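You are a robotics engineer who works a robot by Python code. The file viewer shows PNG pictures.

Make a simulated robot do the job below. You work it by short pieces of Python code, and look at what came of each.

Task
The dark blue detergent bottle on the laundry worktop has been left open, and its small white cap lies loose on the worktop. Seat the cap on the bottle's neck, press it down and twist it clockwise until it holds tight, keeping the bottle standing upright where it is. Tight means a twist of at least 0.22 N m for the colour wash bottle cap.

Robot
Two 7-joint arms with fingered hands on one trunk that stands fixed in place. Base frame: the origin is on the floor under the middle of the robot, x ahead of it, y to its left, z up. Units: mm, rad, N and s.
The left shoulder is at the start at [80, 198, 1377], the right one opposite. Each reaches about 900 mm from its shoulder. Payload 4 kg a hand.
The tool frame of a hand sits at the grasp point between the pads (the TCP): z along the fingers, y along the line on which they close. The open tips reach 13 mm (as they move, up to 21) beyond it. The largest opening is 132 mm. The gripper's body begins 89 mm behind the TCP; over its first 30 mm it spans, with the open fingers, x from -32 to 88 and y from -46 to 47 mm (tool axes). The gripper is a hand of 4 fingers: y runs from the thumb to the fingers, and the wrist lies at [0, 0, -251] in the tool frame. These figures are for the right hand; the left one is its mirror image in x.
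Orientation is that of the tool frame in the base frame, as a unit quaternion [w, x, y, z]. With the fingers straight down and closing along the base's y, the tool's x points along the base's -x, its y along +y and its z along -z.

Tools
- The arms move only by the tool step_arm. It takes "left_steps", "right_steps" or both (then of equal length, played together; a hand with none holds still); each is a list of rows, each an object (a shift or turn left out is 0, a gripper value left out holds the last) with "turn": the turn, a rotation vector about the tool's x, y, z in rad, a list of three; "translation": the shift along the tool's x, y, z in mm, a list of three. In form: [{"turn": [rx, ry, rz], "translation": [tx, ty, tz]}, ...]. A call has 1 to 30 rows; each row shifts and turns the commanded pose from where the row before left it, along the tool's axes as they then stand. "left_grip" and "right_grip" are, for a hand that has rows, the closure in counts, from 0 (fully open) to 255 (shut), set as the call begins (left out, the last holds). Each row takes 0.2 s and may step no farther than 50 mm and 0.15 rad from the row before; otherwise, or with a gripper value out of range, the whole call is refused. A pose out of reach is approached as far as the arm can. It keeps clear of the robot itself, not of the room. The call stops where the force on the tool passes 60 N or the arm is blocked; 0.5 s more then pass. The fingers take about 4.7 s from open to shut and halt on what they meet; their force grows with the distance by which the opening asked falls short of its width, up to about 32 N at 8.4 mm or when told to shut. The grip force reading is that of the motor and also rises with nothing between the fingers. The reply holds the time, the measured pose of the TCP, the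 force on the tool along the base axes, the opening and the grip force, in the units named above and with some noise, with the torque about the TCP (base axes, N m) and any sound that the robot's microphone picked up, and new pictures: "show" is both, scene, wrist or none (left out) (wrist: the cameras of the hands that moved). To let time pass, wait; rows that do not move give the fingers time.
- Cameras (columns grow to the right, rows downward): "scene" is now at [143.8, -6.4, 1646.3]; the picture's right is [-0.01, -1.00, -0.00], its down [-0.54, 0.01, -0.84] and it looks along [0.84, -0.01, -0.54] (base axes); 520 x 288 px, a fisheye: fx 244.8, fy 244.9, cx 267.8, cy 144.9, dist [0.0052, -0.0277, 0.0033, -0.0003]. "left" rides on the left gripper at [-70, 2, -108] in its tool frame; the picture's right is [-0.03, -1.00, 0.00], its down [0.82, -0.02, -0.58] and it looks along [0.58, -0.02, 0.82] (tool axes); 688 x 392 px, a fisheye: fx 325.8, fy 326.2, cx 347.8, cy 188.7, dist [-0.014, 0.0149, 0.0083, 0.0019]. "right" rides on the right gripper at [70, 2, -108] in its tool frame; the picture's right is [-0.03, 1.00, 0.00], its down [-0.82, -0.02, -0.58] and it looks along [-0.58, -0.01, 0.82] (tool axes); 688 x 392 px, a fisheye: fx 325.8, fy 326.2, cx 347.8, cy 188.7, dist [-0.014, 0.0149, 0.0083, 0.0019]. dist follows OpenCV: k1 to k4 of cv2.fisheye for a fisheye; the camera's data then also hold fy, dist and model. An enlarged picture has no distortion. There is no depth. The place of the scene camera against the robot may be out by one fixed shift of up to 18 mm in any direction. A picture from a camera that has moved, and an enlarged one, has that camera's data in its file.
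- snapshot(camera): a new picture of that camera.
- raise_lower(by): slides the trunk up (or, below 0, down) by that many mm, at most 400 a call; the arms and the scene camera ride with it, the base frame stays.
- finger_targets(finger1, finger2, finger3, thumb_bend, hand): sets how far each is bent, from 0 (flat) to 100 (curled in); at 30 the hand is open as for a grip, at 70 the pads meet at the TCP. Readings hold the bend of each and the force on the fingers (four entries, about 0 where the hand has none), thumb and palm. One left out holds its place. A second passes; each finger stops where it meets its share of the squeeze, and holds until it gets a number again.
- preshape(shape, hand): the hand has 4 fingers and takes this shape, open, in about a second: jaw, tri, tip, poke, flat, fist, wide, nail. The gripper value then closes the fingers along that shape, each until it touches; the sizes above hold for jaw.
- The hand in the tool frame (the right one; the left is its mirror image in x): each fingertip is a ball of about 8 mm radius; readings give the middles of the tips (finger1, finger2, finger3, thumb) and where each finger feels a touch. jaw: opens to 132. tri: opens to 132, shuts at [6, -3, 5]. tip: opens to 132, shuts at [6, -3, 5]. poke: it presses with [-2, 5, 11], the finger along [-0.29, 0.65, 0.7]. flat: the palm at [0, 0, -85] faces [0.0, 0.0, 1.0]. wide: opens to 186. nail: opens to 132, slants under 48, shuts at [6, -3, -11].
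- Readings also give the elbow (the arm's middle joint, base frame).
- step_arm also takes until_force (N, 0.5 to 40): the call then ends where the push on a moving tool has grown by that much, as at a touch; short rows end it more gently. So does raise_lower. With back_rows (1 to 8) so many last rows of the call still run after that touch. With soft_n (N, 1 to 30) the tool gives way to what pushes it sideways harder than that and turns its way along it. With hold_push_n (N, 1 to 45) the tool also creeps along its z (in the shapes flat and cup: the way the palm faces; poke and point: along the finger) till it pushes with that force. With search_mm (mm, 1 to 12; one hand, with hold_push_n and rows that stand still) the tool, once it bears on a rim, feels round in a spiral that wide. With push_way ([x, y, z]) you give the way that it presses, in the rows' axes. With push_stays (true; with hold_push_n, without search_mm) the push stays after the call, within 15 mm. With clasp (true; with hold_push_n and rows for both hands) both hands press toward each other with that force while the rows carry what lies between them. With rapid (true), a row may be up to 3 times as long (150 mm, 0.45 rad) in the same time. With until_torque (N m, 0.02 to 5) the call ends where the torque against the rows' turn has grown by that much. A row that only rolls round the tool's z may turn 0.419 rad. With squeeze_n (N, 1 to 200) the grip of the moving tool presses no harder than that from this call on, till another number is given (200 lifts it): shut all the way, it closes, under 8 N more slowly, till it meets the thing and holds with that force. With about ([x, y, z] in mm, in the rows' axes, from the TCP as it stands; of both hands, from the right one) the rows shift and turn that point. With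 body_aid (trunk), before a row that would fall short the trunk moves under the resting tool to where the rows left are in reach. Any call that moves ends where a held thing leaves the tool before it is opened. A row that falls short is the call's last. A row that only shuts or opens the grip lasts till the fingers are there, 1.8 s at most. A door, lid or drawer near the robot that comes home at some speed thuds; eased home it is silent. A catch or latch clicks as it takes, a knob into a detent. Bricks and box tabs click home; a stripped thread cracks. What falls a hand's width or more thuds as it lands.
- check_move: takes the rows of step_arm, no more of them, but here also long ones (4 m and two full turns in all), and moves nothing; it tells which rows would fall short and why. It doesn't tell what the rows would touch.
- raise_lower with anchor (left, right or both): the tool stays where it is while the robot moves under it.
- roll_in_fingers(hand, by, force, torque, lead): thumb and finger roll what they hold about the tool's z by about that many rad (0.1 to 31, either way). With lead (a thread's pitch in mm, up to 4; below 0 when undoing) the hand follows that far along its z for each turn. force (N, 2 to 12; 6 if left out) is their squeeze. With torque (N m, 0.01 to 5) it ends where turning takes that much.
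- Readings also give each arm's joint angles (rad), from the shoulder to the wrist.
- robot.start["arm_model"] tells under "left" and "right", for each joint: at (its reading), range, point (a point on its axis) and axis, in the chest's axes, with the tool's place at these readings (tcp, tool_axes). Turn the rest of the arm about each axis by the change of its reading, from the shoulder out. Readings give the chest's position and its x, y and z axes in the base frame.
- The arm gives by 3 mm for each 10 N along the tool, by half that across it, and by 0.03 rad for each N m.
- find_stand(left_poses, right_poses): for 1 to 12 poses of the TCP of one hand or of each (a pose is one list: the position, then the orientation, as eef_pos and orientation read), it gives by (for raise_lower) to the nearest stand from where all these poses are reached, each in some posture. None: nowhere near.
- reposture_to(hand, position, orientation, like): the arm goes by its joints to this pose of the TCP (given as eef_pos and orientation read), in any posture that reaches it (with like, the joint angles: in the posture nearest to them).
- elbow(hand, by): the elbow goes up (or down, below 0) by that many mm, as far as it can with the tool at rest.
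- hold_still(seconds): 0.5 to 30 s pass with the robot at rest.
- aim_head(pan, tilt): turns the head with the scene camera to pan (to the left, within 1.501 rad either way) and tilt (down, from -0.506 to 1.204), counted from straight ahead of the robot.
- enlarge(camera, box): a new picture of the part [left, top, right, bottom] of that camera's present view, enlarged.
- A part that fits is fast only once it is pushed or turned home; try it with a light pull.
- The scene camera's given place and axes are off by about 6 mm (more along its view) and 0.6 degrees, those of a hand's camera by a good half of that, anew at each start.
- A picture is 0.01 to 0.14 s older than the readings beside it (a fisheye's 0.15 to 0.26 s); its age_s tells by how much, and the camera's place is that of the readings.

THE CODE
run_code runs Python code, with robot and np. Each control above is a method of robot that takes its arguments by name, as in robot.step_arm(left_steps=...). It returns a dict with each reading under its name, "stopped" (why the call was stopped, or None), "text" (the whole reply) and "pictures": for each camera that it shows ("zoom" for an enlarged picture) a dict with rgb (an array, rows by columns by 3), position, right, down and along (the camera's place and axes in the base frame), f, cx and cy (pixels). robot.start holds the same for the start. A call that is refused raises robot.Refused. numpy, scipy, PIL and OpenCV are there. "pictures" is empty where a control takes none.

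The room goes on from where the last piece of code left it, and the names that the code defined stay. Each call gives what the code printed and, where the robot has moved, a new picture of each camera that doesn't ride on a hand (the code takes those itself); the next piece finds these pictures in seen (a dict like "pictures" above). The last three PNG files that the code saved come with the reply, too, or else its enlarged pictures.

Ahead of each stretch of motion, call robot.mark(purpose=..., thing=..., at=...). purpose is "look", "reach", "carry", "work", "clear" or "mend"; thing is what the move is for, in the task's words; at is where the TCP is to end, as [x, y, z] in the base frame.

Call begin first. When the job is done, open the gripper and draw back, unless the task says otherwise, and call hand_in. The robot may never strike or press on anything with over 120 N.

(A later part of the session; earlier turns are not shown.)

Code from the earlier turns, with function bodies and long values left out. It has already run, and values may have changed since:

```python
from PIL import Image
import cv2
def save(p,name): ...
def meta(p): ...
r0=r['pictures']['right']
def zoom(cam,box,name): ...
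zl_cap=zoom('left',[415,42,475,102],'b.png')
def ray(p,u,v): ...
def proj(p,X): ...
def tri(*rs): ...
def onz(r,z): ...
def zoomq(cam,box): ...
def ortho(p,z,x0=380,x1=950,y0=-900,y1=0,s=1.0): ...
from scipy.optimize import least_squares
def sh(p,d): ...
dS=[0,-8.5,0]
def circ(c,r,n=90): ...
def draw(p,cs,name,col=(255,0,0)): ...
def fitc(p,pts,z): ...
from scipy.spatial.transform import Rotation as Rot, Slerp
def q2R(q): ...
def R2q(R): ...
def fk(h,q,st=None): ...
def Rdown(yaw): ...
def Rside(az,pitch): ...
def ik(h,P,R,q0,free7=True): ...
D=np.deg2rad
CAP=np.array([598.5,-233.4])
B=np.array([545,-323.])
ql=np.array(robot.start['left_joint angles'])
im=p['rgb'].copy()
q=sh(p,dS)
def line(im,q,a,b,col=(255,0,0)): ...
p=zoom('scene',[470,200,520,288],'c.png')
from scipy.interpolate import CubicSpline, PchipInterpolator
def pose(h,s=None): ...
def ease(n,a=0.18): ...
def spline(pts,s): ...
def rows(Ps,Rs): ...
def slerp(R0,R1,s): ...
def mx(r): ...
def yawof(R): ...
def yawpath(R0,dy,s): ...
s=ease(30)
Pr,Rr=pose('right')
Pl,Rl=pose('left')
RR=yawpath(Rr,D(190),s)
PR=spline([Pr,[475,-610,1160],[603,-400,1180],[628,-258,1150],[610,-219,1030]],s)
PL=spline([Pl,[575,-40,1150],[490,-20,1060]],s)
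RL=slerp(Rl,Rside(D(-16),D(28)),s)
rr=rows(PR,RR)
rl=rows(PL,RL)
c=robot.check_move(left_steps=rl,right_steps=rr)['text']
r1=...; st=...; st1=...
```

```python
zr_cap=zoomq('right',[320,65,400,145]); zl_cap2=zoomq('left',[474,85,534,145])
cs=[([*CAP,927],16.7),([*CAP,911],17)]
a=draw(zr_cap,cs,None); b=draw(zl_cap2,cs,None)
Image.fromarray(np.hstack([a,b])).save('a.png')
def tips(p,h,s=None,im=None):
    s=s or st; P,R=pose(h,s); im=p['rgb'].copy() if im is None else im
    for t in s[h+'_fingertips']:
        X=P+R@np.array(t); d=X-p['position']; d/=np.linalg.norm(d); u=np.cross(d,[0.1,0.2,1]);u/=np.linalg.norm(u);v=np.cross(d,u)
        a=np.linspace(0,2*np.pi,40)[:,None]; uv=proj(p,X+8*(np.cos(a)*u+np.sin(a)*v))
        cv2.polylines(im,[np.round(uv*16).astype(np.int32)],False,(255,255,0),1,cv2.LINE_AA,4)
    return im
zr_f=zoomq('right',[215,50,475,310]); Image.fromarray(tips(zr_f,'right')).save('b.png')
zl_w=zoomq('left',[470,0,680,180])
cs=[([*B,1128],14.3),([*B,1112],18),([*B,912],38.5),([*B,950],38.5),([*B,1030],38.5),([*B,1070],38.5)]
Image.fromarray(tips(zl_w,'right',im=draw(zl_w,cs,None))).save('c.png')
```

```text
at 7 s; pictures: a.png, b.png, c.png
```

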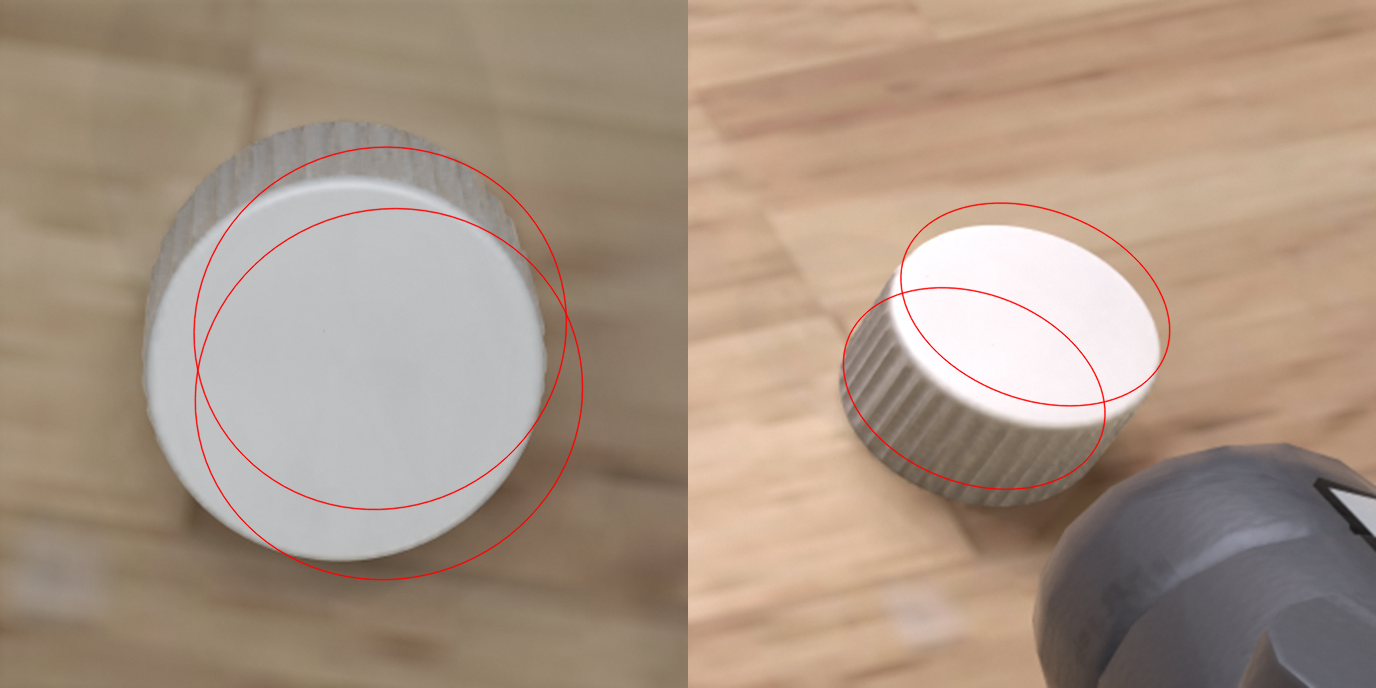

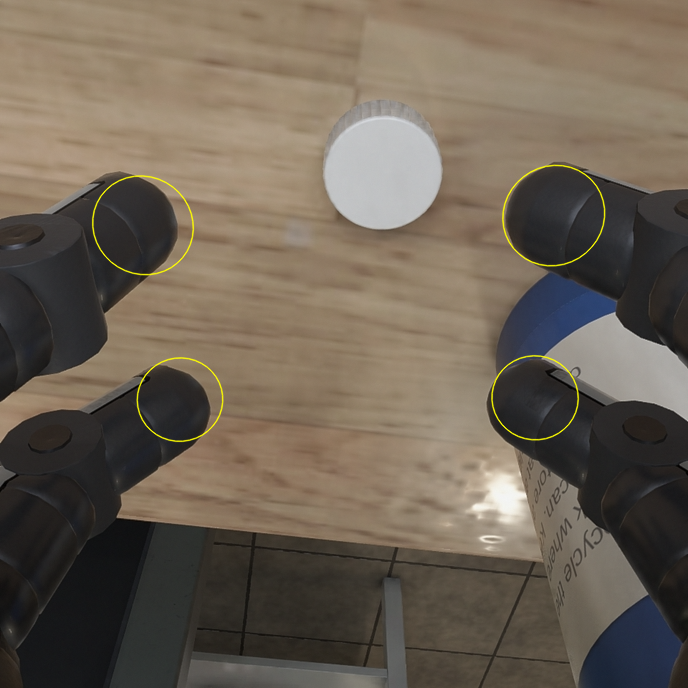

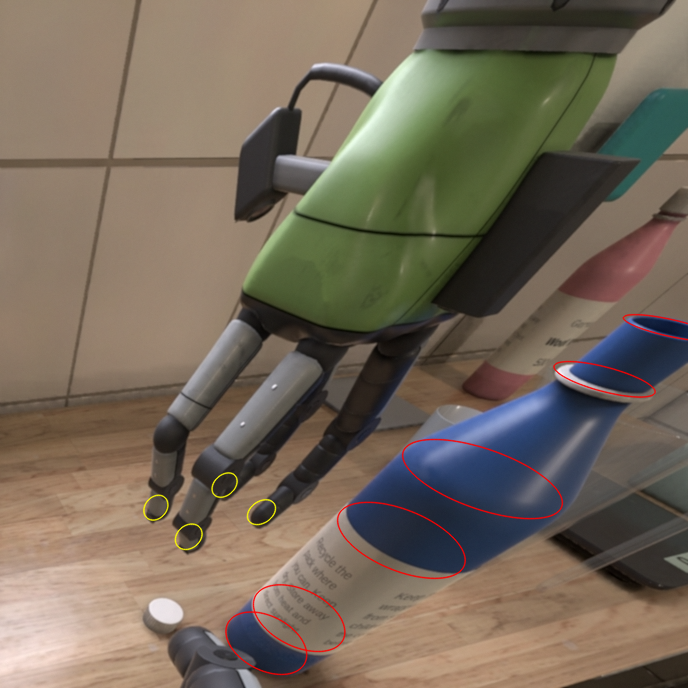

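```python
print(tri(ray(zr_cap,346,372),ray(zl_cap2,1025-688,326),ray(zl_cap,326,370)))
CAP=np.array([599.2,-231.6])
Pr,Rr=pose('right'); s=ease(10,0.3)
PR=spline([Pr,[603,-227.5,975],[*CAP+[0.5,0.5],940],[*CAP,926]],s)
RR=yawpath(Rr,D(24)-yawof(Rr),np.clip(s*1.6,0,1))
rr=rows(PR,RR); c=robot.check_move(right_steps=rr)['text']; print(c,mx(rr))
if c.startswith('every row'):
    robot.mark(purpose='reach',thing='small white cap',at=[599,-232,926])
    st=robot.step_arm(right_steps=rr,show='wrist')
    print(st['text'])
    zr_f2=zoomq('right',[215,50,475,310])
    cs=[([*CAP,925.5],16.9),([*CAP,909.5],17.2)]
    Image.fromarray(tips(zr_f2,'right',im=draw(zr_f2,cs,None))).save('a.png')
    zl_c3=zoomq('left',[450,55,560,165]); Image.fromarray(tips(zl_c3,'right',im=draw(zl_c3,cs,None))).save('b.png')
    save(st['pictures']['right'],'c.png')
```

```text
(array([ 598.222, -232.507,  923.942]), [np.float64(3.048556372022446), np.float64(1.1768290519903544), np.float64(2.253683363874901)])
every row is in reach
right fingertips at the last pose, as now bent (base frame): [[628.0, -253.0, 922.0], [596.0, -268.0, 922.0], [569.0, -208.0, 923.0], [601.0, -192.0, 923.0]] (np.float64(14.975203179723808), np.float64(0.05592119336189827))
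time: 9.3
left_eef_pos: [486.7, -18.3, 1059.7]
left_orientation: [0.512, 0.119, 0.848, -0.07]
left_wrist_force: [0.2, 0.0, 0.0]
left_torque: [-0.03, 0.04, 0.0]
left_finger_gap: 132.0
left_grip_force: 0.0
left_shape: jaw
left_bend: [30.0, 30.0, 30.0, 30.0]
left_finger forces: [0.0, 0.1, 0.0, 0.1, 0.0, 0.0]
left_fingertips: [[-17.9, 74.1, 5.0], [17.8, 74.3, 4.7], [18.1, -74.1, 5.4], [-17.6, -73.3, 5.3]]
left_joint angles: [-0.679, -0.571, 0.646, 1.969, 2.391, 1.216, -1.491]
left_elbow: [46.0, 222.6, 1071.6]
right_eef_pos: [599.7, -230.9, 928.9]
right_orientation: [-0.003, 0.979, 0.205, 0.001]
right_wrist_force: [0.5, -0.1, -0.5]
right_torque: [-0.03, 0.0, 0.04]
right_finger_gap: 51.7
right_grip_force: 0.1
right_shape: jaw
right_bend: [55.0, 55.0, 55.0, 54.0]
right_finger forces: [0.1, 0.0, 0.0, 0.0, 0.0, 0.0]
right_fingertips: [[18.2, 32.7, 5.1], [-18.9, 33.8, 5.0], [-17.9, -33.9, 5.5], [18.0, -34.3, 5.8]]
right_joint angles: [0.066, 0.25, 0.944, 0.478, 2.456, 2.054, -2.742]
right_elbow: [291.1, -211.1, 1186.3]
right joints allow a turn about the tool's z of: [5.934, -0.349]
trunk travel left (down, up): [-786.0, 54.0]
chest position: [3.8, -0.4, 1377.2]
chest axes: [[1.0, 0.0, -0.0019], [0.0, 1.0, 0.0003], [0.0019, -0.0003, 1.0]]
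head pan, tilt: [-0.014, 0.567]
at 9 s; pictures: scene, a.png, b.png, c.png
```

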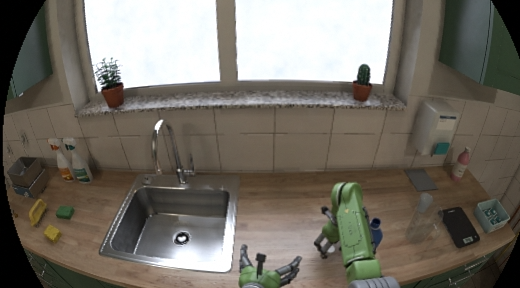

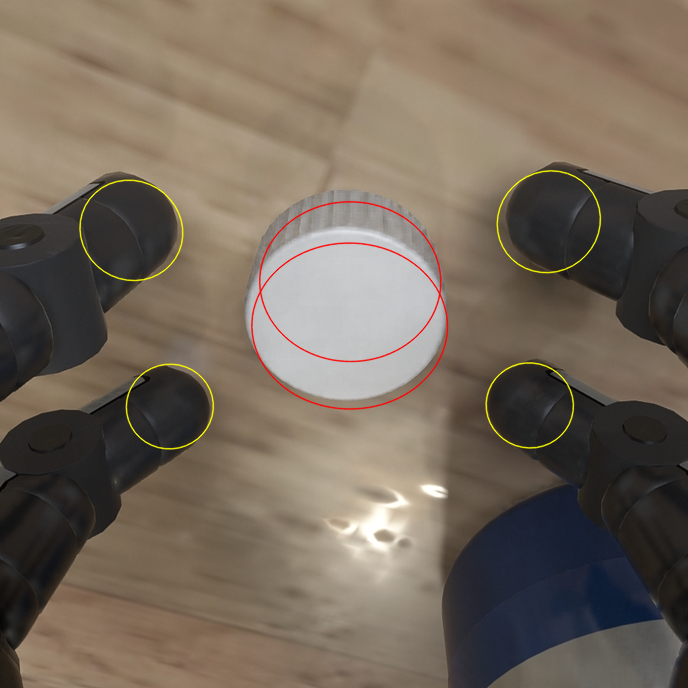

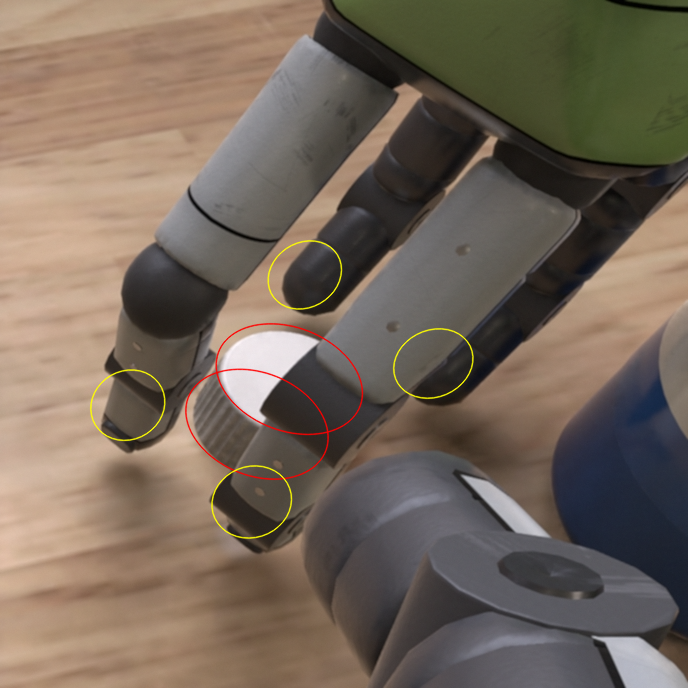

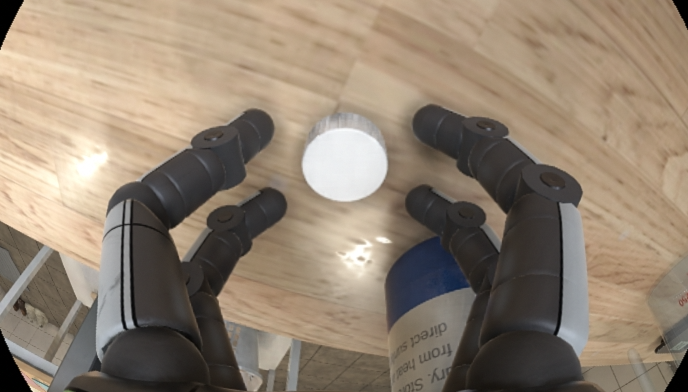

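```python
r=robot.snapshot(camera='right'); print(r.keys()); print(r['text'])
print(st['pictures']['right']['position'],zr_f2['position'],r['pictures']['right']['position'])
zr_cap2=zoomq('right',[290,102,400,212]); save(zr_cap2,'a.png'); print(meta(zr_cap2))
print(r1['position'],zr_cap['position'],zr_f['position'])
```

```text
dict_keys(['stopped', 'text', 'taken', 'pictures'])
taken
[ 664.8 -205.7 1036.8] [ 664.8 -205.7 1036.8] [ 664.8 -205.7 1036.8]
{'position': array([ 664.8, -205.7, 1036.8]), 'right': array([ 0.38 , -0.925, -0.004]), 'down': array([-0.755, -0.312,  0.577]), 'along': array([-0.535, -0.216, -0.817]), 'f': 1966.7, 'cx': 361.8, 'cy': 543.7, 'age_s': 0.175}
[ 679.6 -208.  1139.2] [ 679.6 -208.  1139.2] [ 679.6 -208.  1139.2]
at 9 s; pictures: a.png
```

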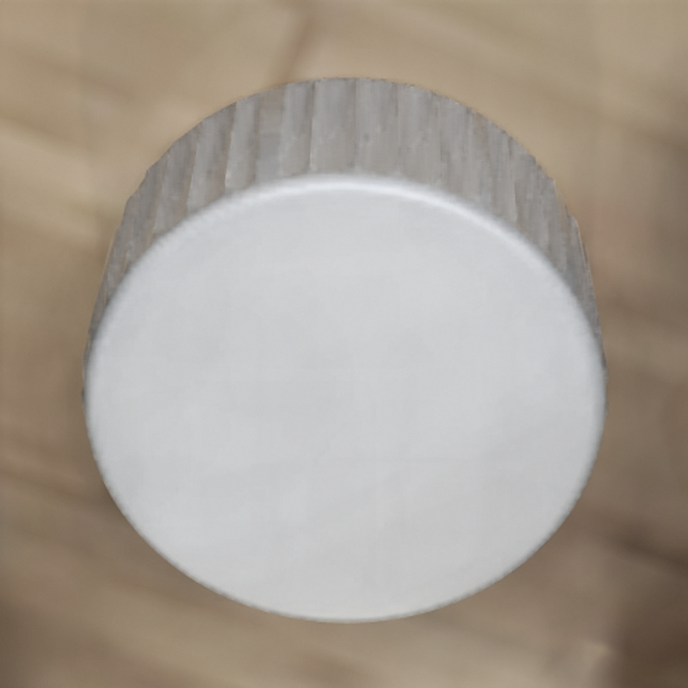

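```python
pa=[(147,375),(545,370),(345,178),(340,561)]
pb=[(86,400),(605,400),(345,172),(345,622),(160,243),(530,243)]
for z in (922,924,926,928,930):
    print(z,fitc(zr_cap,pa,z)[0],fitc(zr_cap2,pb,z)[0])
c=fitc(zr_cap2,pb,926)[0]
for z in (906,908,910,912):
    print(z,np.linalg.norm(onz(ray(zr_cap2,345,78),z)[:2]-c[:2]))
Pr,Rr=pose('right'); print(Rr.T@(np.array([c[0],c[1],926])-Pr), Rr.T@(zr_cap2['position']-Pr))
P1,R1_=pose('right',st1); print(R1_.T@(zr_cap['position']-P1))
P1,R1_=pose('right',robot.start); print(R1_.T@(r0['position']-P1))
```

```text
922 [ 598.18  -229.907   17.457] [ 599.169 -230.971   17.728]
924 [ 598.93  -229.705   17.296] [ 600.313 -230.53    17.419]
926 [ 599.68  -229.503   17.136] [ 601.456 -230.09    17.11 ]
928 [ 600.429 -229.302   16.975] [ 602.6   -229.65    16.801]
930 [ 601.179 -229.1     16.814] [ 603.743 -229.21    16.492]
906 15.270992929822592
908 16.074796059798278
910 16.87867061241923
912 17.682606846785983
[ 1.924 -0.021  2.906] [  70.085    2.447 -107.692]
[  70.2      1.736 -110.018]
[  68.5   -0.1 -108.5]
at 9 s; pictures: none, as the robot has not moved
```

```python
Z={'translation':[0,0,0],'turn':[0,0,0]}
def brief(s,hs=('left','right')):
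    print('t',s['time'],'stopped',s['stopped'])
    for l in s['text'].split('\n'):
        if l.startswith(('time','trunk','chest','head')) or 'elbow' in l or '_shape' in l: continue
        if l.startswith('left') and 'left' not in hs: continue
        if l.startswith('right') and 'right' not in hs: continue
        print(l)
robot.mark(purpose='reach',thing='small white cap',at=[600,-231,925])
st=robot.step_arm(right_steps=[{'translation':[0.4,0,1.9]},{'translation':[0.4,0,1.8]}]+[Z]*8,right_grip=255,squeeze_n=22,show='wrist')
brief(st,('right',))
zr_f3=zoomq('right',[215,50,475,310]); save(zr_f3,'a.png')
save(zoomq('left',[450,55,560,165]),'b.png')
zr_cap3=zoomq('right',[290,102,400,212]); save(zr_cap3,'c.png')
```

```text
t 11.8 stopped None
right_eef_pos: [600.4, -229.2, 924.8]
right_orientation: [-0.002, 0.979, 0.205, 0.002]
right_wrist_force: [0.3, 0.5, 0.3]
right_mean force: [0.08, -0.02, 1.29]
right_torque: [0.01, -0.03, 0.0]
right_finger_gap: 11.8
right_grip_force: 22.0
right_bend: [70.0, 70.0, 69.0, 67.0]
right_finger forces: [26.0, 21.7, 26.8, 0.0, 16.3, 0.0]
right_fingertips: [[18.1, 9.8, 3.9], [-18.2, 9.7, 4.6], [-18.2, -11.5, 4.2], [20.3, -8.3, 2.0]]
right_touch: [[14.3, 6.6, 6.2], [-14.2, 7.4, 4.0], [-15.1, -9.2, 4.1], [14.7, -6.8, 2.0]]
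right_joint angles: [0.065, 0.257, 0.927, 0.478, 2.464, 2.039, -2.731]
right joints allow a turn about the tool's z of: [5.934, -0.349]
at 12 s; pictures: scene, a.png, b.png, c.png
```

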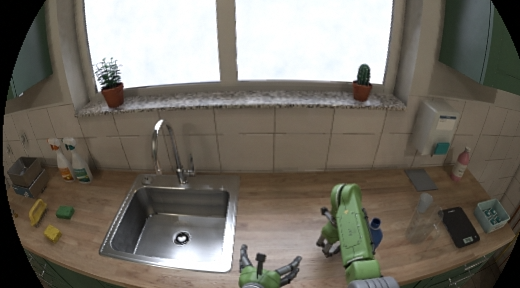

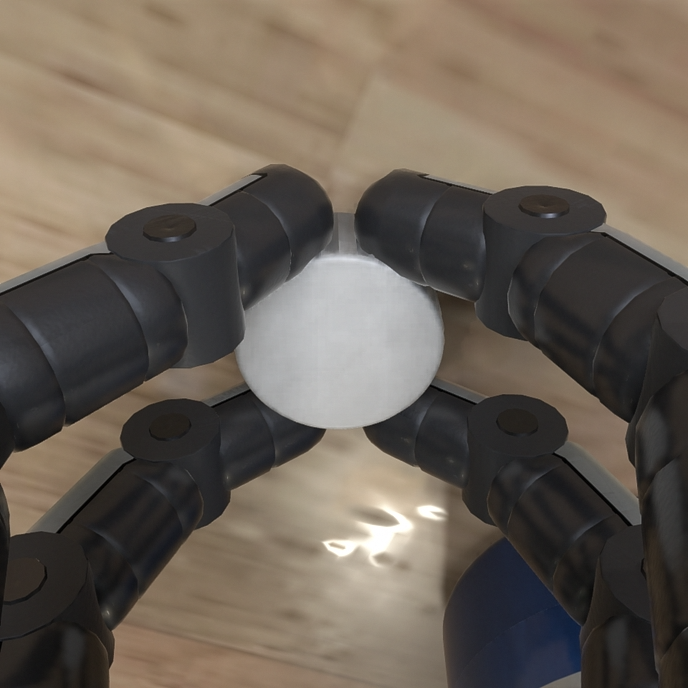

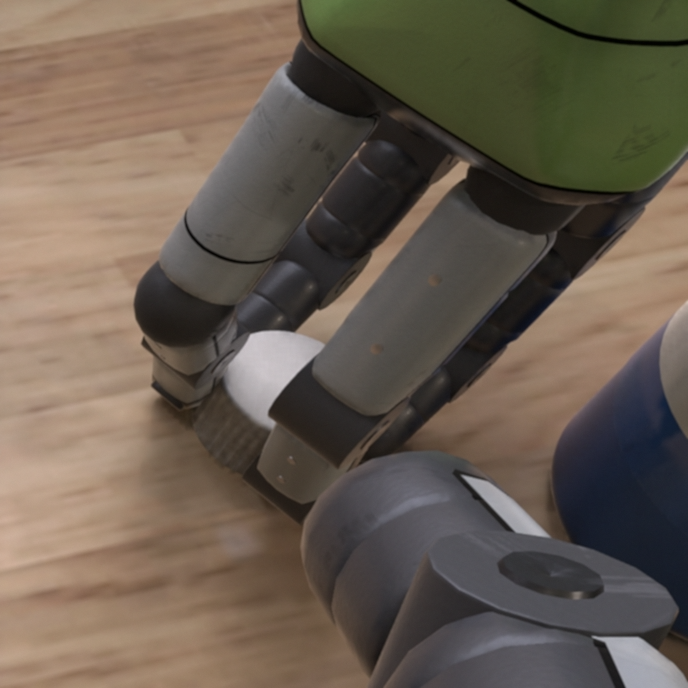

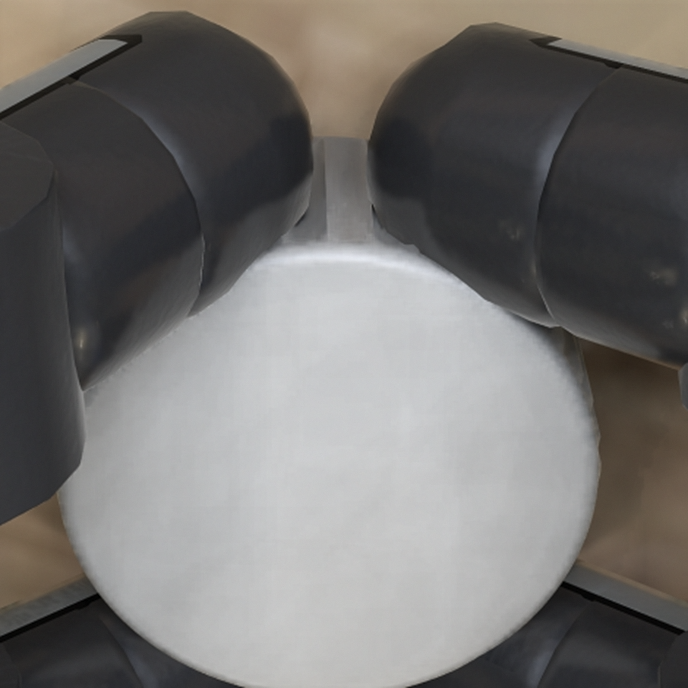

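```python
st_grasp=st
B=np.array([544.5,-322.5])
Pr,Rr=pose('right'); Pl,Rl=pose('left')
sR=np.r_[ease(24,0.22),np.ones(6)]
PR=spline([Pr,Pr+[1.5,1.5,35],[606,-223,1020],[603,-229,1110],[582,-264,1162],[*B,1165]],sR)
u=np.clip((sR-0.4)/0.6,0,1); u=u*u*(3-2*u)
RR=yawpath(Rr,D(-12)-yawof(Rr),u)
RG=Rside(D(-36),D(15)); GL=np.array([*B,1000])+3*RG[:,2]
sL=ease(30,0.25)
PL=spline([Pl,[452,-130,1050],GL-105*RG[:,2]+8*RG[:,1],GL-45*RG[:,2],GL],sL)
RL=slerp(Rl,RG,sL/0.75)
def cloud(h,P,R,g):
    sx=1 if h=='right' else -1
    pts=[[x,y*w,z] for x in(-18,18) for y in(-1,1) for w,z in((g,5),((g+75)/2-3,-18),((g+150)/3,-40),(48,-65))]
    pts+=[[x,y,z] for x in(-25,25) for y in(-36,0,36) for z in(-95,-130,-170,-210,-250)]+[[sx*78,0,-100],[sx*78,0,-125],[-sx*45,0,-100],[-sx*45,0,-135]]
    return P+np.array(pts)@R.T
def bclear(C):
    rad=np.interp(C[:,2],[900,1070,1110,1129],[38.5,38.5,18,15]); d=np.linalg.norm(C[:,:2]-B,axis=1)-rad
    return np.hypot(np.maximum(d,0),np.maximum(C[:,2]-1129,0)).min()-10
for k in range(0,31,2):
    a=cloud('right',PR[k],RR[k],10); b=cloud('left',PL[k],RL[k],74)
    print(k,PR[k].round(),PL[k].round(),round(bclear(a)),round(bclear(b)),round(np.linalg.norm(a[:,None]-b[None],axis=2).min()-20))
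rr=rows(PR,RR); rl=rows(PL,RL); print(mx(rr),mx(rl))
c=robot.check_move(left_steps=rl,right_steps=rr)['text']; print(c)
```

```text
0 [ 600. -229.  925.] [ 487.  -18. 1060.] 20 192 123
2 [ 601. -229.  931.] [ 485.  -22. 1060.] 20 189 120
4 [ 601. -228.  951.] [ 481.  -34. 1059.] 22 179 115
6 [ 603. -226.  982.] [ 473.  -53. 1057.] 27 164 105
8 [ 606. -223. 1017.] [ 464.  -81. 1055.] 30 145 103
10 [ 607. -222. 1051.] [ 456. -111. 1052.] 36 127 114
12 [ 606. -223. 1085.] [ 450. -143. 1048.] 50 110 121
14 [ 601. -232. 1119.] [ 448. -176. 1044.] 44 95 120
16 [ 591. -249. 1149.] [ 450. -208. 1038.] 39 82 129
18 [ 576. -273. 1166.] [ 459. -237. 1032.] 33 70 129
20 [ 560. -299. 1168.] [ 473. -263. 1025.] 24 58 126
22 [ 548. -317. 1166.] [ 495. -285. 1017.] 22 42 106
24 [ 544. -322. 1165.] [ 517. -303. 1009.] 22 29 82
26 [ 544. -322. 1165.] [ 534. -315. 1004.] 22 25 69
28 [ 544. -322. 1165.] [ 544. -322. 1000.] 22 24 62
30 [ 544. -322. 1165.] [ 547. -324.  999.] 22 24 60
(np.float64(18.136433354106934), np.float64(0.08266037973271884)) (np.float64(16.538371036966627), np.float64(0.02460833894913909))
every row is in reach
left fingertips at the last pose, as now bent (base frame): [[599.0, -270.0, 1017.0], [591.0, -265.0, 982.0], [504.0, -384.0, 982.0], [511.0, -390.0, 1017.0]]
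right fingertips at the last pose, as now bent (base frame): [[560.0, -337.0, 1160.0], [525.0, -329.0, 1160.0], [529.0, -309.0, 1160.0], [566.0, -320.0, 1162.0]]
at 12 s; pictures: scene
```

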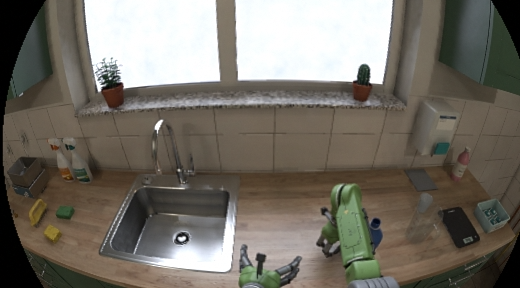

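```python
robot.mark(purpose='carry',thing='small white cap',at=[544.5,-322.5,1165])
st=robot.step_arm(left_steps=rl,right_steps=rr,show='wrist')
brief(st); st_h=st
save(st['pictures']['left'],'a.png'); save(st['pictures']['right'],'b.png')
zs_h=zoomq('scene',[345,185,405,245]); save(zs_h,'c.png')
```

```text
t 18.7 stopped None
left_eef_pos: [548.4, -326.4, 1001.1]
left_orientation: [0.579, 0.245, 0.755, -0.187]
left_wrist_force: [0.0, -0.3, 0.5]
left_torque: [0.01, 0.03, 0.01]
left_finger_gap: 132.0
left_grip_force: 0.0
left_bend: [30.0, 30.0, 30.0, 30.0]
left_finger forces: [0.0, 0.1, 0.0, 0.0, 0.0, 0.1]
left_fingertips: [[-17.9, 74.1, 5.0], [17.8, 74.3, 4.7], [18.1, -74.1, 5.4], [-17.6, -73.3, 5.3]]
left_joint angles: [-0.953, 0.253, 0.276, 1.096, 2.22, 0.522, -0.881]
right_eef_pos: [543.6, -322.2, 1163.0]
right_orientation: [0.0, 0.995, -0.103, -0.002]
right_wrist_force: [0.2, 0.3, 0.4]
right_torque: [0.0, -0.02, 0.02]
right_finger_gap: 11.7
right_grip_force: 22.0
right_bend: [70.0, 70.0, 69.0, 67.0]
right_finger forces: [26.2, 21.9, 26.9, 0.0, 17.1, 0.0]
right_fingertips: [[18.1, 9.8, 3.9], [-18.2, 9.7, 4.6], [-18.2, -11.5, 4.2], [20.3, -8.3, 2.0]]
right_touch: [[13.9, 6.6, 6.4], [-13.1, 6.7, 3.3], [-15.3, -8.2, 4.4], [15.1, -6.7, 2.0]]
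right_joint angles: [0.262, 0.276, 1.648, 0.133, 1.855, 2.85, -2.911]
left joints allow a turn about the tool's z of: [2.967, -3.84]
right joints allow a turn about the tool's z of: [5.934, -0.175]
at 19 s; pictures: scene, a.png, b.png, c.png
```

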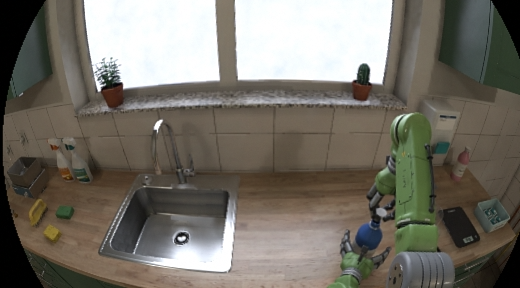

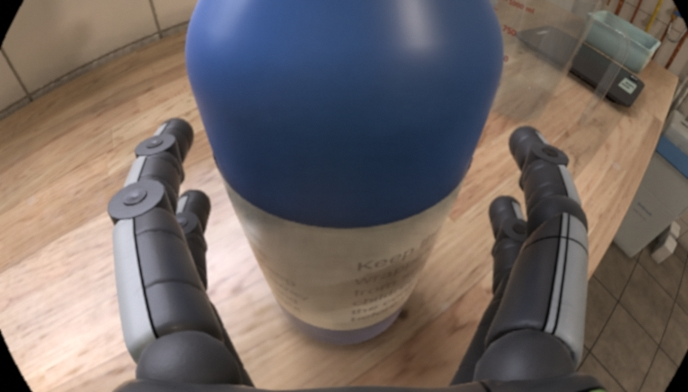

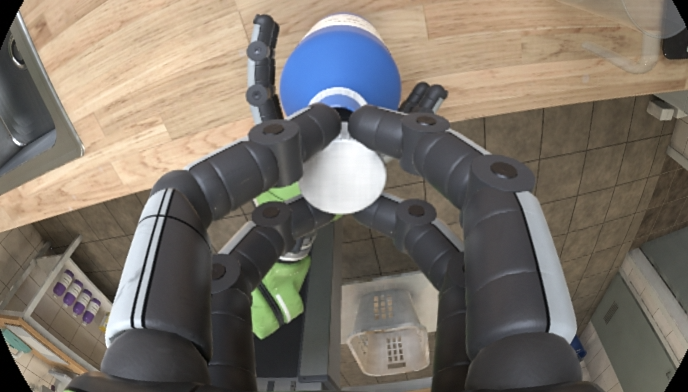

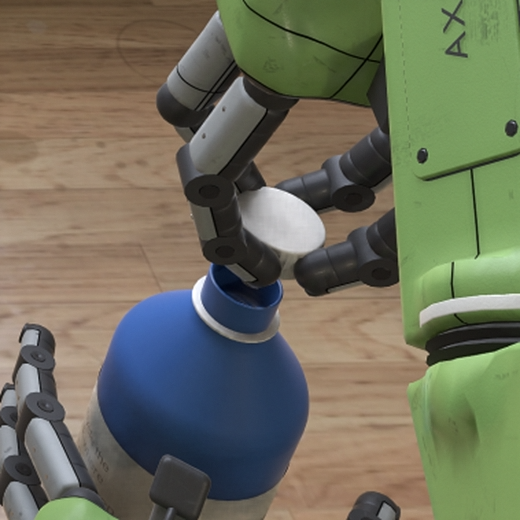

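```python
zl_g=zoomq('left',[150,0,550,392]); 
cs=[([*B,912],38.5),([*B,950],38.5),([*B,1000],38.5),([*B,1030],38.5),([*B,1065],38.5)]
Image.fromarray(tips(zl_g,'left',im=draw(zl_g,cs,None))).save('a.png')
p=st['pictures']['left']; im=tips(p,'left',im=draw(p,cs,None)); Image.fromarray(im).resize((1376,784),Image.LANCZOS).save('b.png')
zr_h=zoomq('right',[255,40,435,220]); save(zr_h,'c.png')
zs_h0=zoomq('scene',[358,198,398,238])
```

```text
at 19 s; pictures: a.png, b.png, c.png
```

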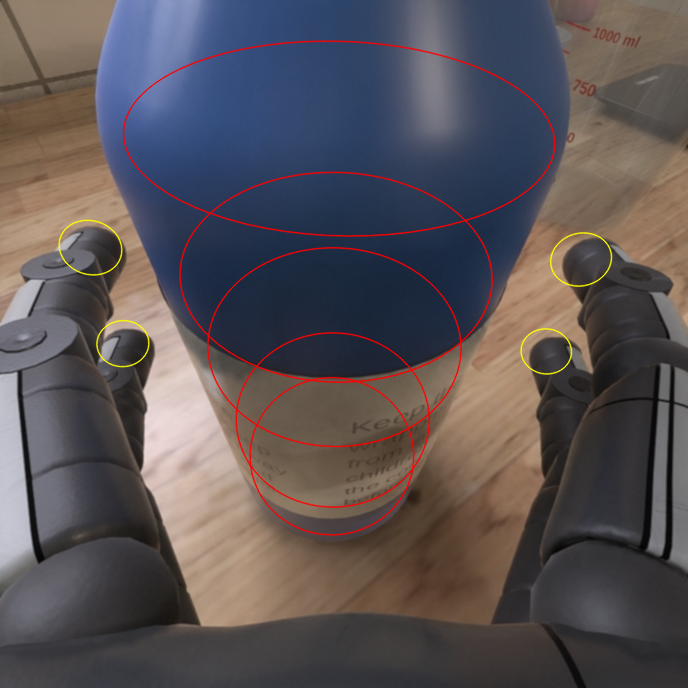

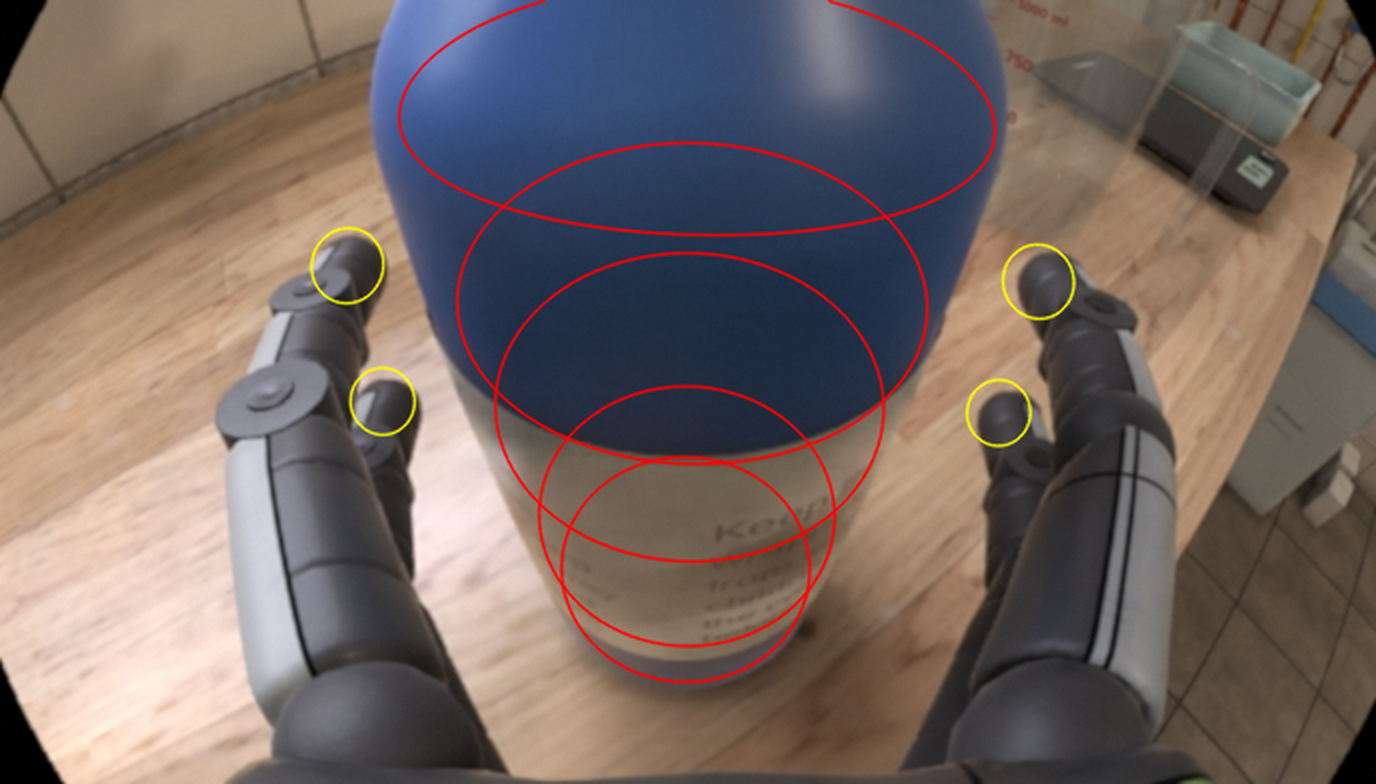

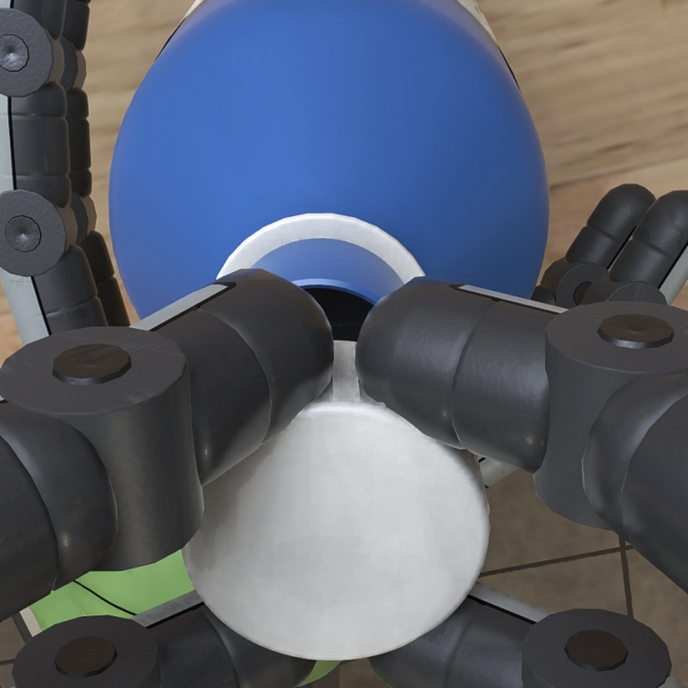

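```python
robot.mark(purpose='reach',thing='dark blue detergent bottle',at=[547,-323,1001])
st=robot.step_arm(left_steps=[{'translation':[0,1.2,-1.5]},{'translation':[0,1.1,-1.5]}]+[Z]*12,left_grip=255,squeeze_n=18,show='wrist')
brief(st); st_h=st
save(st['pictures']['left'],'a.png')
zr_h=zoomq('right',[255,40,435,220]); save(zr_h,'b.png')
zs_h=zoomq('scene',[358,198,398,238]); Image.fromarray(np.hstack([zs_h0['rgb'],zs_h['rgb']])).save('c.png')
```

```text
t 22.0 stopped None
left_eef_pos: [547.6, -321.8, 1000.4]
left_orientation: [0.579, 0.245, 0.755, -0.187]
left_wrist_force: [-0.3, -0.9, -0.3]
left_mean force: [0.21, -0.08, 0.06]
left_torque: [0.03, 0.06, 0.04]
left_finger_gap: 70.5
left_grip_force: 17.9
left_bend: [49.0, 47.0, 48.0, 49.0]
left_finger forces: [7.9, 7.7, 7.9, 0.1, 7.5, 0.0]
left_fingertips: [[-17.8, 42.9, 4.7], [18.0, 45.5, 5.4], [17.9, -42.9, 5.2], [-18.0, -41.9, 5.2]]
left_touch: [[-18.2, 37.6, 3.6], [18.3, 40.1, 6.2], [19.9, -38.2, 4.8], [-17.8, -37.0, 0.2]]
left_joint angles: [-0.949, 0.236, 0.286, 1.108, 2.232, 0.525, -0.897]
right_eef_pos: [543.7, -322.3, 1163.0]
right_orientation: [0.0, 0.995, -0.103, -0.002]
right_wrist_force: [0.4, 0.6, 0.1]
right_mean force: [0.01, -0.1, -0.06]
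right_torque: [0.02, 0.0, -0.02]
right_finger_gap: 11.7
right_grip_force: 22.5
right_bend: [70.0, 70.0, 69.0, 67.0]
right_finger forces: [26.2, 22.0, 26.9, 0.0, 17.0, 0.1]
right_fingertips: [[18.1, 9.8, 3.9], [-18.2, 9.7, 4.6], [-18.2, -11.5, 4.2], [20.3, -8.3, 2.0]]
right_touch: [[14.5, 7.2, 5.3], [-14.1, 7.0, 3.7], [-15.0, -8.8, 3.5], [15.4, -7.6, 1.4]]
right_joint angles: [0.262, 0.278, 1.648, 0.131, 1.855, 2.85, -2.911]
left joints allow a turn about the tool's z of: [2.967, -3.84]
at 22 s; pictures: scene, a.png, b.png, c.png
```

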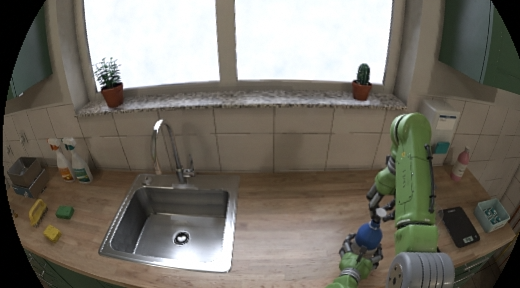

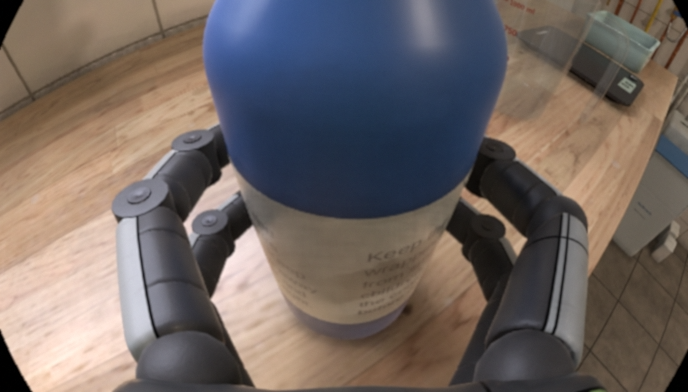

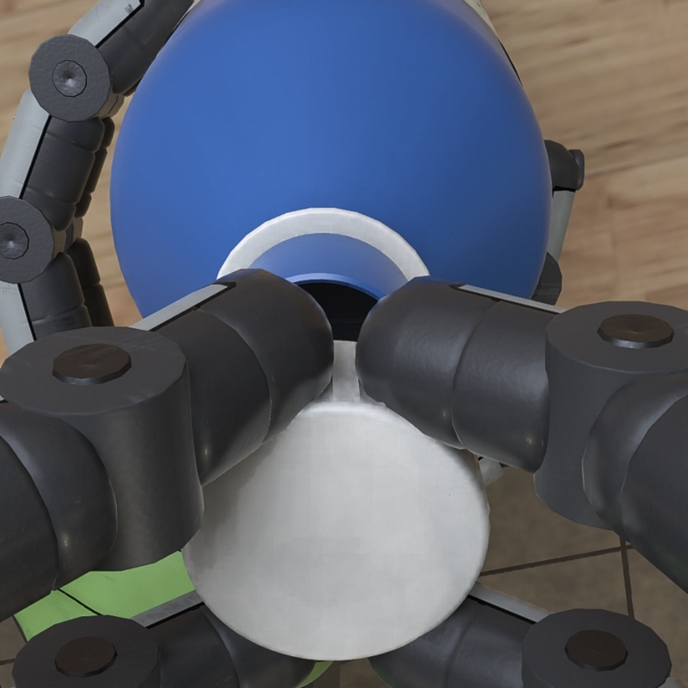

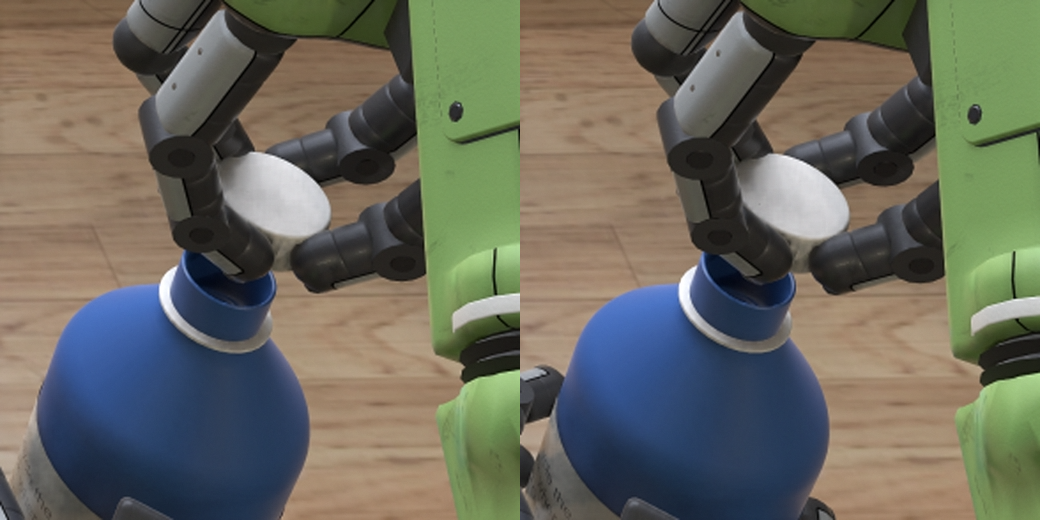

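```python
Pr,Rr=pose('right')
# right camera
capR=[(184,545),(489,525),(337,659),(337,402),(230,622),(448,614),(470,465)]
colR=[(220,268),(252,229),(322,208),(390,229),(428,272)]
for z in(1162,1163,1164,1165): print('capR',z,fitc(zr_h,capR,z))
for z in(1108,1110,1112,1114): print('colR',z,fitc(zr_h,colR,z))
print('neck near rim',[onz(ray(zr_h,328,274),z) for z in (1127,1129,1131)])
S=sh(zs_h,dS)
big=dict(S); k=3; x0,y0=130,120
big['rgb']=np.array(Image.fromarray(S['rgb'][y0:y0+260,x0:x0+260]).resize((780,780),Image.BICUBIC)); big['f']=S['f']*k; big['cx']=(S['cx']-x0+0.5)*k-0.5; big['cy']=(S['cy']-y0+0.5)*k-0.5
save(big,'a.png')
```

```text
capR 1162 (array([ 540.842, -320.857,   18.14 ]), np.float64(0.3633264637986855))
capR 1163 (array([ 541.489, -321.031,   17.976]), np.float64(0.3600384415414304))
capR 1164 (array([ 542.136, -321.204,   17.812]), np.float64(0.3567504192114903))
capR 1165 (array([ 542.782, -321.377,   17.648]), np.float64(0.3534623969655719))
colR 1108 (array([ 545.668, -319.356,   17.866]), np.float64(0.11926338729273311))
colR 1110 (array([ 546.479, -319.607,   17.648]), np.float64(0.11781337646122125))
colR 1112 (array([ 547.289, -319.858,   17.431]), np.float64(0.11636336566445848))
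colR 1114 (array([ 548.099, -320.109,   17.214]), np.float64(0.11491335485500187))
neck near rim [array([ 559.963, -324.024, 1127.   ]), array([ 560.682, -324.244, 1129.   ]), array([ 561.402, -324.463, 1131.   ])]
at 22 s; pictures: a.png
```

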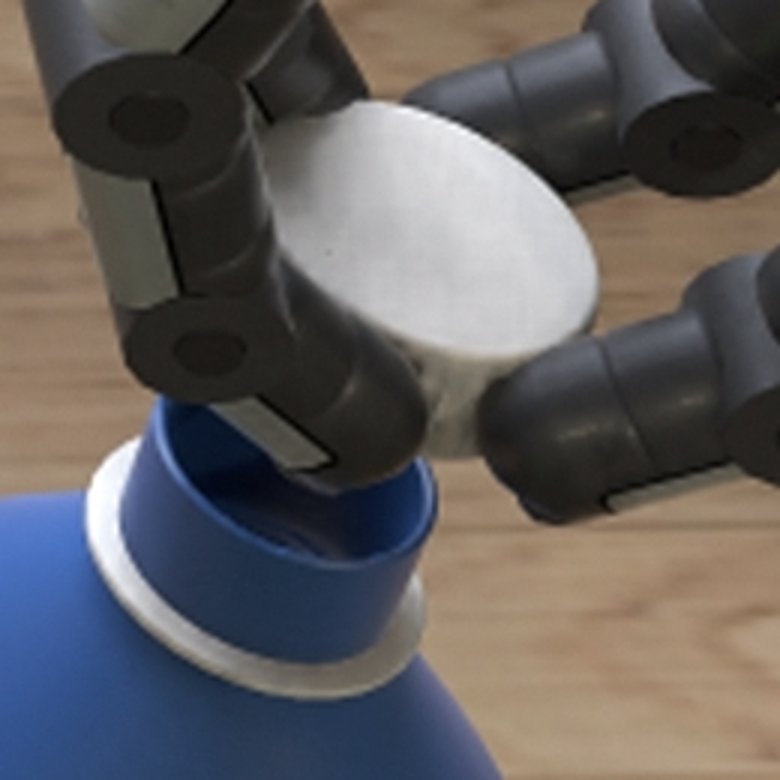

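```python
print(Rr.T@(zr_h['position']-Pr), zr_h['position'])
capS=[(375,100),(460,124),(545,185),(597,275),(570,340),(490,358),(400,338),(330,295),(282,245)]
neckS=[(156,420),(175,480),(240,540),(340,570),(410,548),(436,500),(425,460)]
colS=[(87,505),(110,572),(200,657),(330,690),(410,645),(424,610),(105,460)]
for z in(1162,1164,1166,1168): print('capS',z,fitc(big,capS,z))
for z in(1127,1129,1131): print('neckS',z,fitc(big,neckS,z))
for z in(1110,1112,1114): print('colS',z,fitc(big,colS,z))
def cres(p,pts,c,r,n=(0,0,1)):
    n=np.array(n,float); out=[]
    for q in pts:
        o,d=ray(p,*q); X=o+d*((c-o)@n)/(d@n); out.append(np.linalg.norm(X-c)-r)
    return out
def f(a,tilt):
    c=a[0:3]; n=a[3:6]; d=a[6:9]; rc,rn,rl_,h=a[9:13]; N=[a[13]*tilt,a[14]*tilt,1]
    col=n-[0,0,h]
    return np.r_[cres(zr_h,capR,c,rc,N),cres(big,capS,c+d,rc,N),cres(zr_h,colR,col,rl_),cres(big,colS,col+d,rl_),cres(big,neckS,n+d,rn),cres(zr_h,[(328,274),(372,286),(290,279)],n,rn),d*0.03,(rc-17.1)*2,a[13:]*0.5]
for tilt in(0,1):
    s_=least_squares(f,[543,-321,1165,546,-320,1129,0,0,0,17,14.3,17.6,17,0,0],args=(tilt,)); print(s_.x,np.abs(s_.fun).max(),'neck-cap',s_.x[3:6]-s_.x[:3])
zr_cap4=zoomq('right',[290,102,400,212]); Image.fromarray(np.hstack([zr_cap3['rgb'],zr_cap4['rgb']])).save('a.png')
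try:
    save(zoomq('left',[200,0,500,60]),'b.png')
except Exception as e: print(e)
```

```text
[  70.335    3.318 -109.779] [ 612.3 -340.  1272.5]
capS 1162 (array([ 548.831, -329.59 ,   16.493]), np.float64(0.6228537178646949))
capS 1164 (array([ 547.153, -328.279,   16.424]), np.float64(0.6202772804974597))
capS 1166 (array([ 545.475, -326.968,   16.356]), np.float64(0.6177008432770315))
capS 1168 (array([ 543.797, -325.656,   16.288]), np.float64(0.6151244059075154))
neckS 1127 (array([ 547.228, -324.411,   13.9  ]), np.float64(0.3710196240367356))
neckS 1129 (array([ 545.67 , -323.208,   13.847]), np.float64(0.3695884972547798))
neckS 1131 (array([ 544.111, -322.005,   13.793]), np.float64(0.36815737046902974))
colS 1110 (array([ 548.164, -324.985,   16.857]), np.float64(0.257910387329666))
colS 1112 (array([ 546.652, -323.819,   16.794]), np.float64(0.2569471366152527))
colS 1114 (array([ 545.139, -322.652,   16.731]), np.float64(0.25598388587368603))
[ 545.778 -322.274 1169.724  547.644 -319.882 1129.617    9.375  -12.06
  -15.134   16.868   14.167   17.322   16.257    0.       0.   ] 0.6810027248943129 neck-cap [  1.866   2.392 -40.107]
[ 545.65  -322.349 1169.586  547.654 -320.044 1129.58     6.962   -9.981
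  -11.944   16.931   14.1     17.259   16.161   -0.02    -0.054] 0.43931091900752506 neck-cap [  2.005   2.305 -40.006]
at 22 s; pictures: a.png, b.png
```

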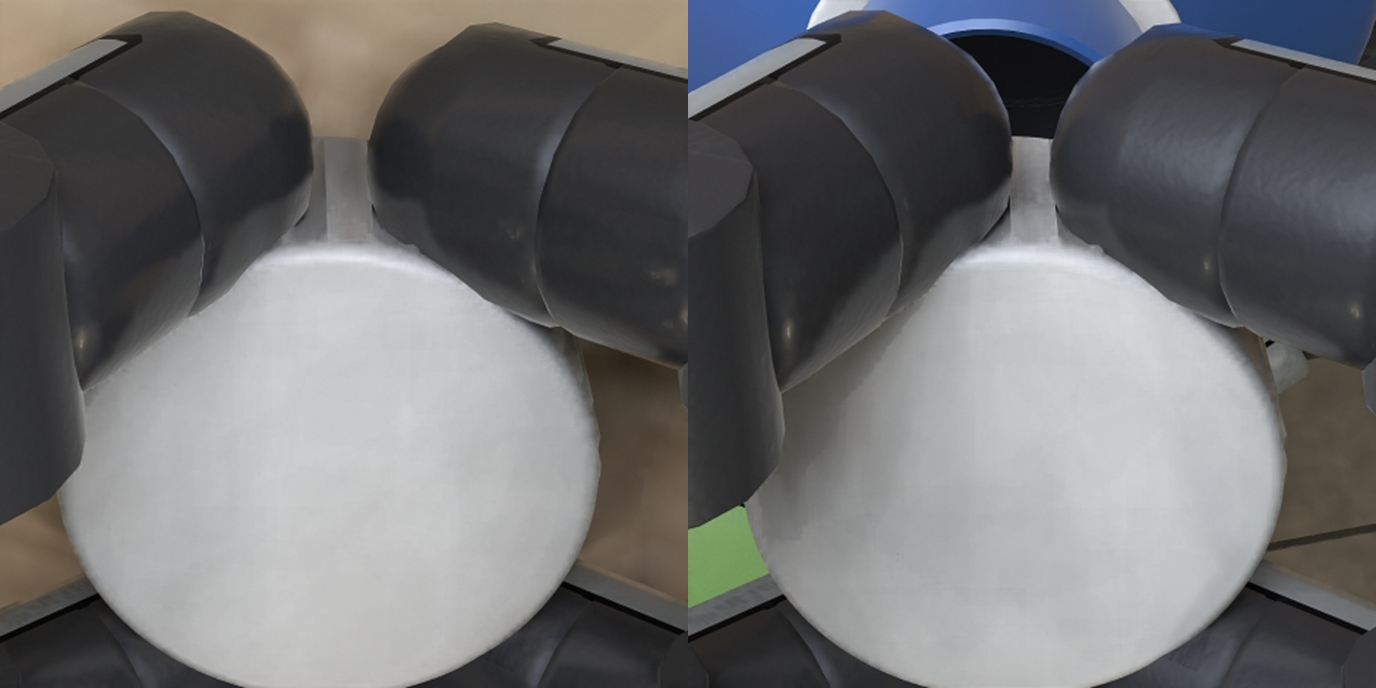

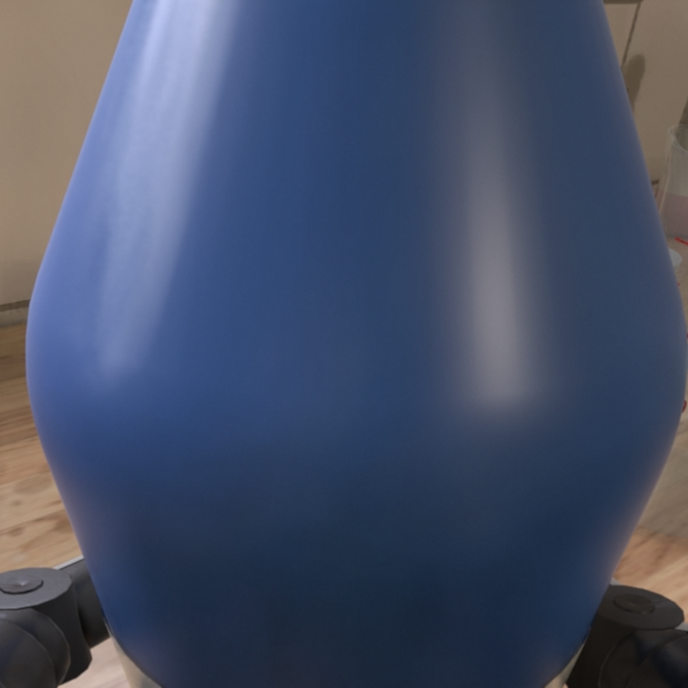

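```python
for i,bx in enumerate(([100,0,600,12],[160,0,560,12])):
    try:
        p=zoomq('left',bx); save(p,'ab'[i]+'.png'); print(meta(p))
    except Exception as e: print(e)
```

```text
{'position': array([ 477.7, -269.4, 1096.8]), 'right': array([-0.583, -0.812,  0.023]), 'down': array([-0.634,  0.437, -0.638]), 'along': array([ 0.508, -0.387, -0.769]), 'f': 305.4, 'cx': 339.1, 'cy': 566.3, 'age_s': 0.198}
{'position': array([ 477.7, -269.4, 1096.8]), 'right': array([-0.583, -0.812,  0.023]), 'down': array([-0.634,  0.437, -0.638]), 'along': array([ 0.508, -0.387, -0.769]), 'f': 420.6, 'cx': 315.8, 'cy': 636.2, 'age_s': 0.198}
at 22 s; pictures: a.png, b.png
```

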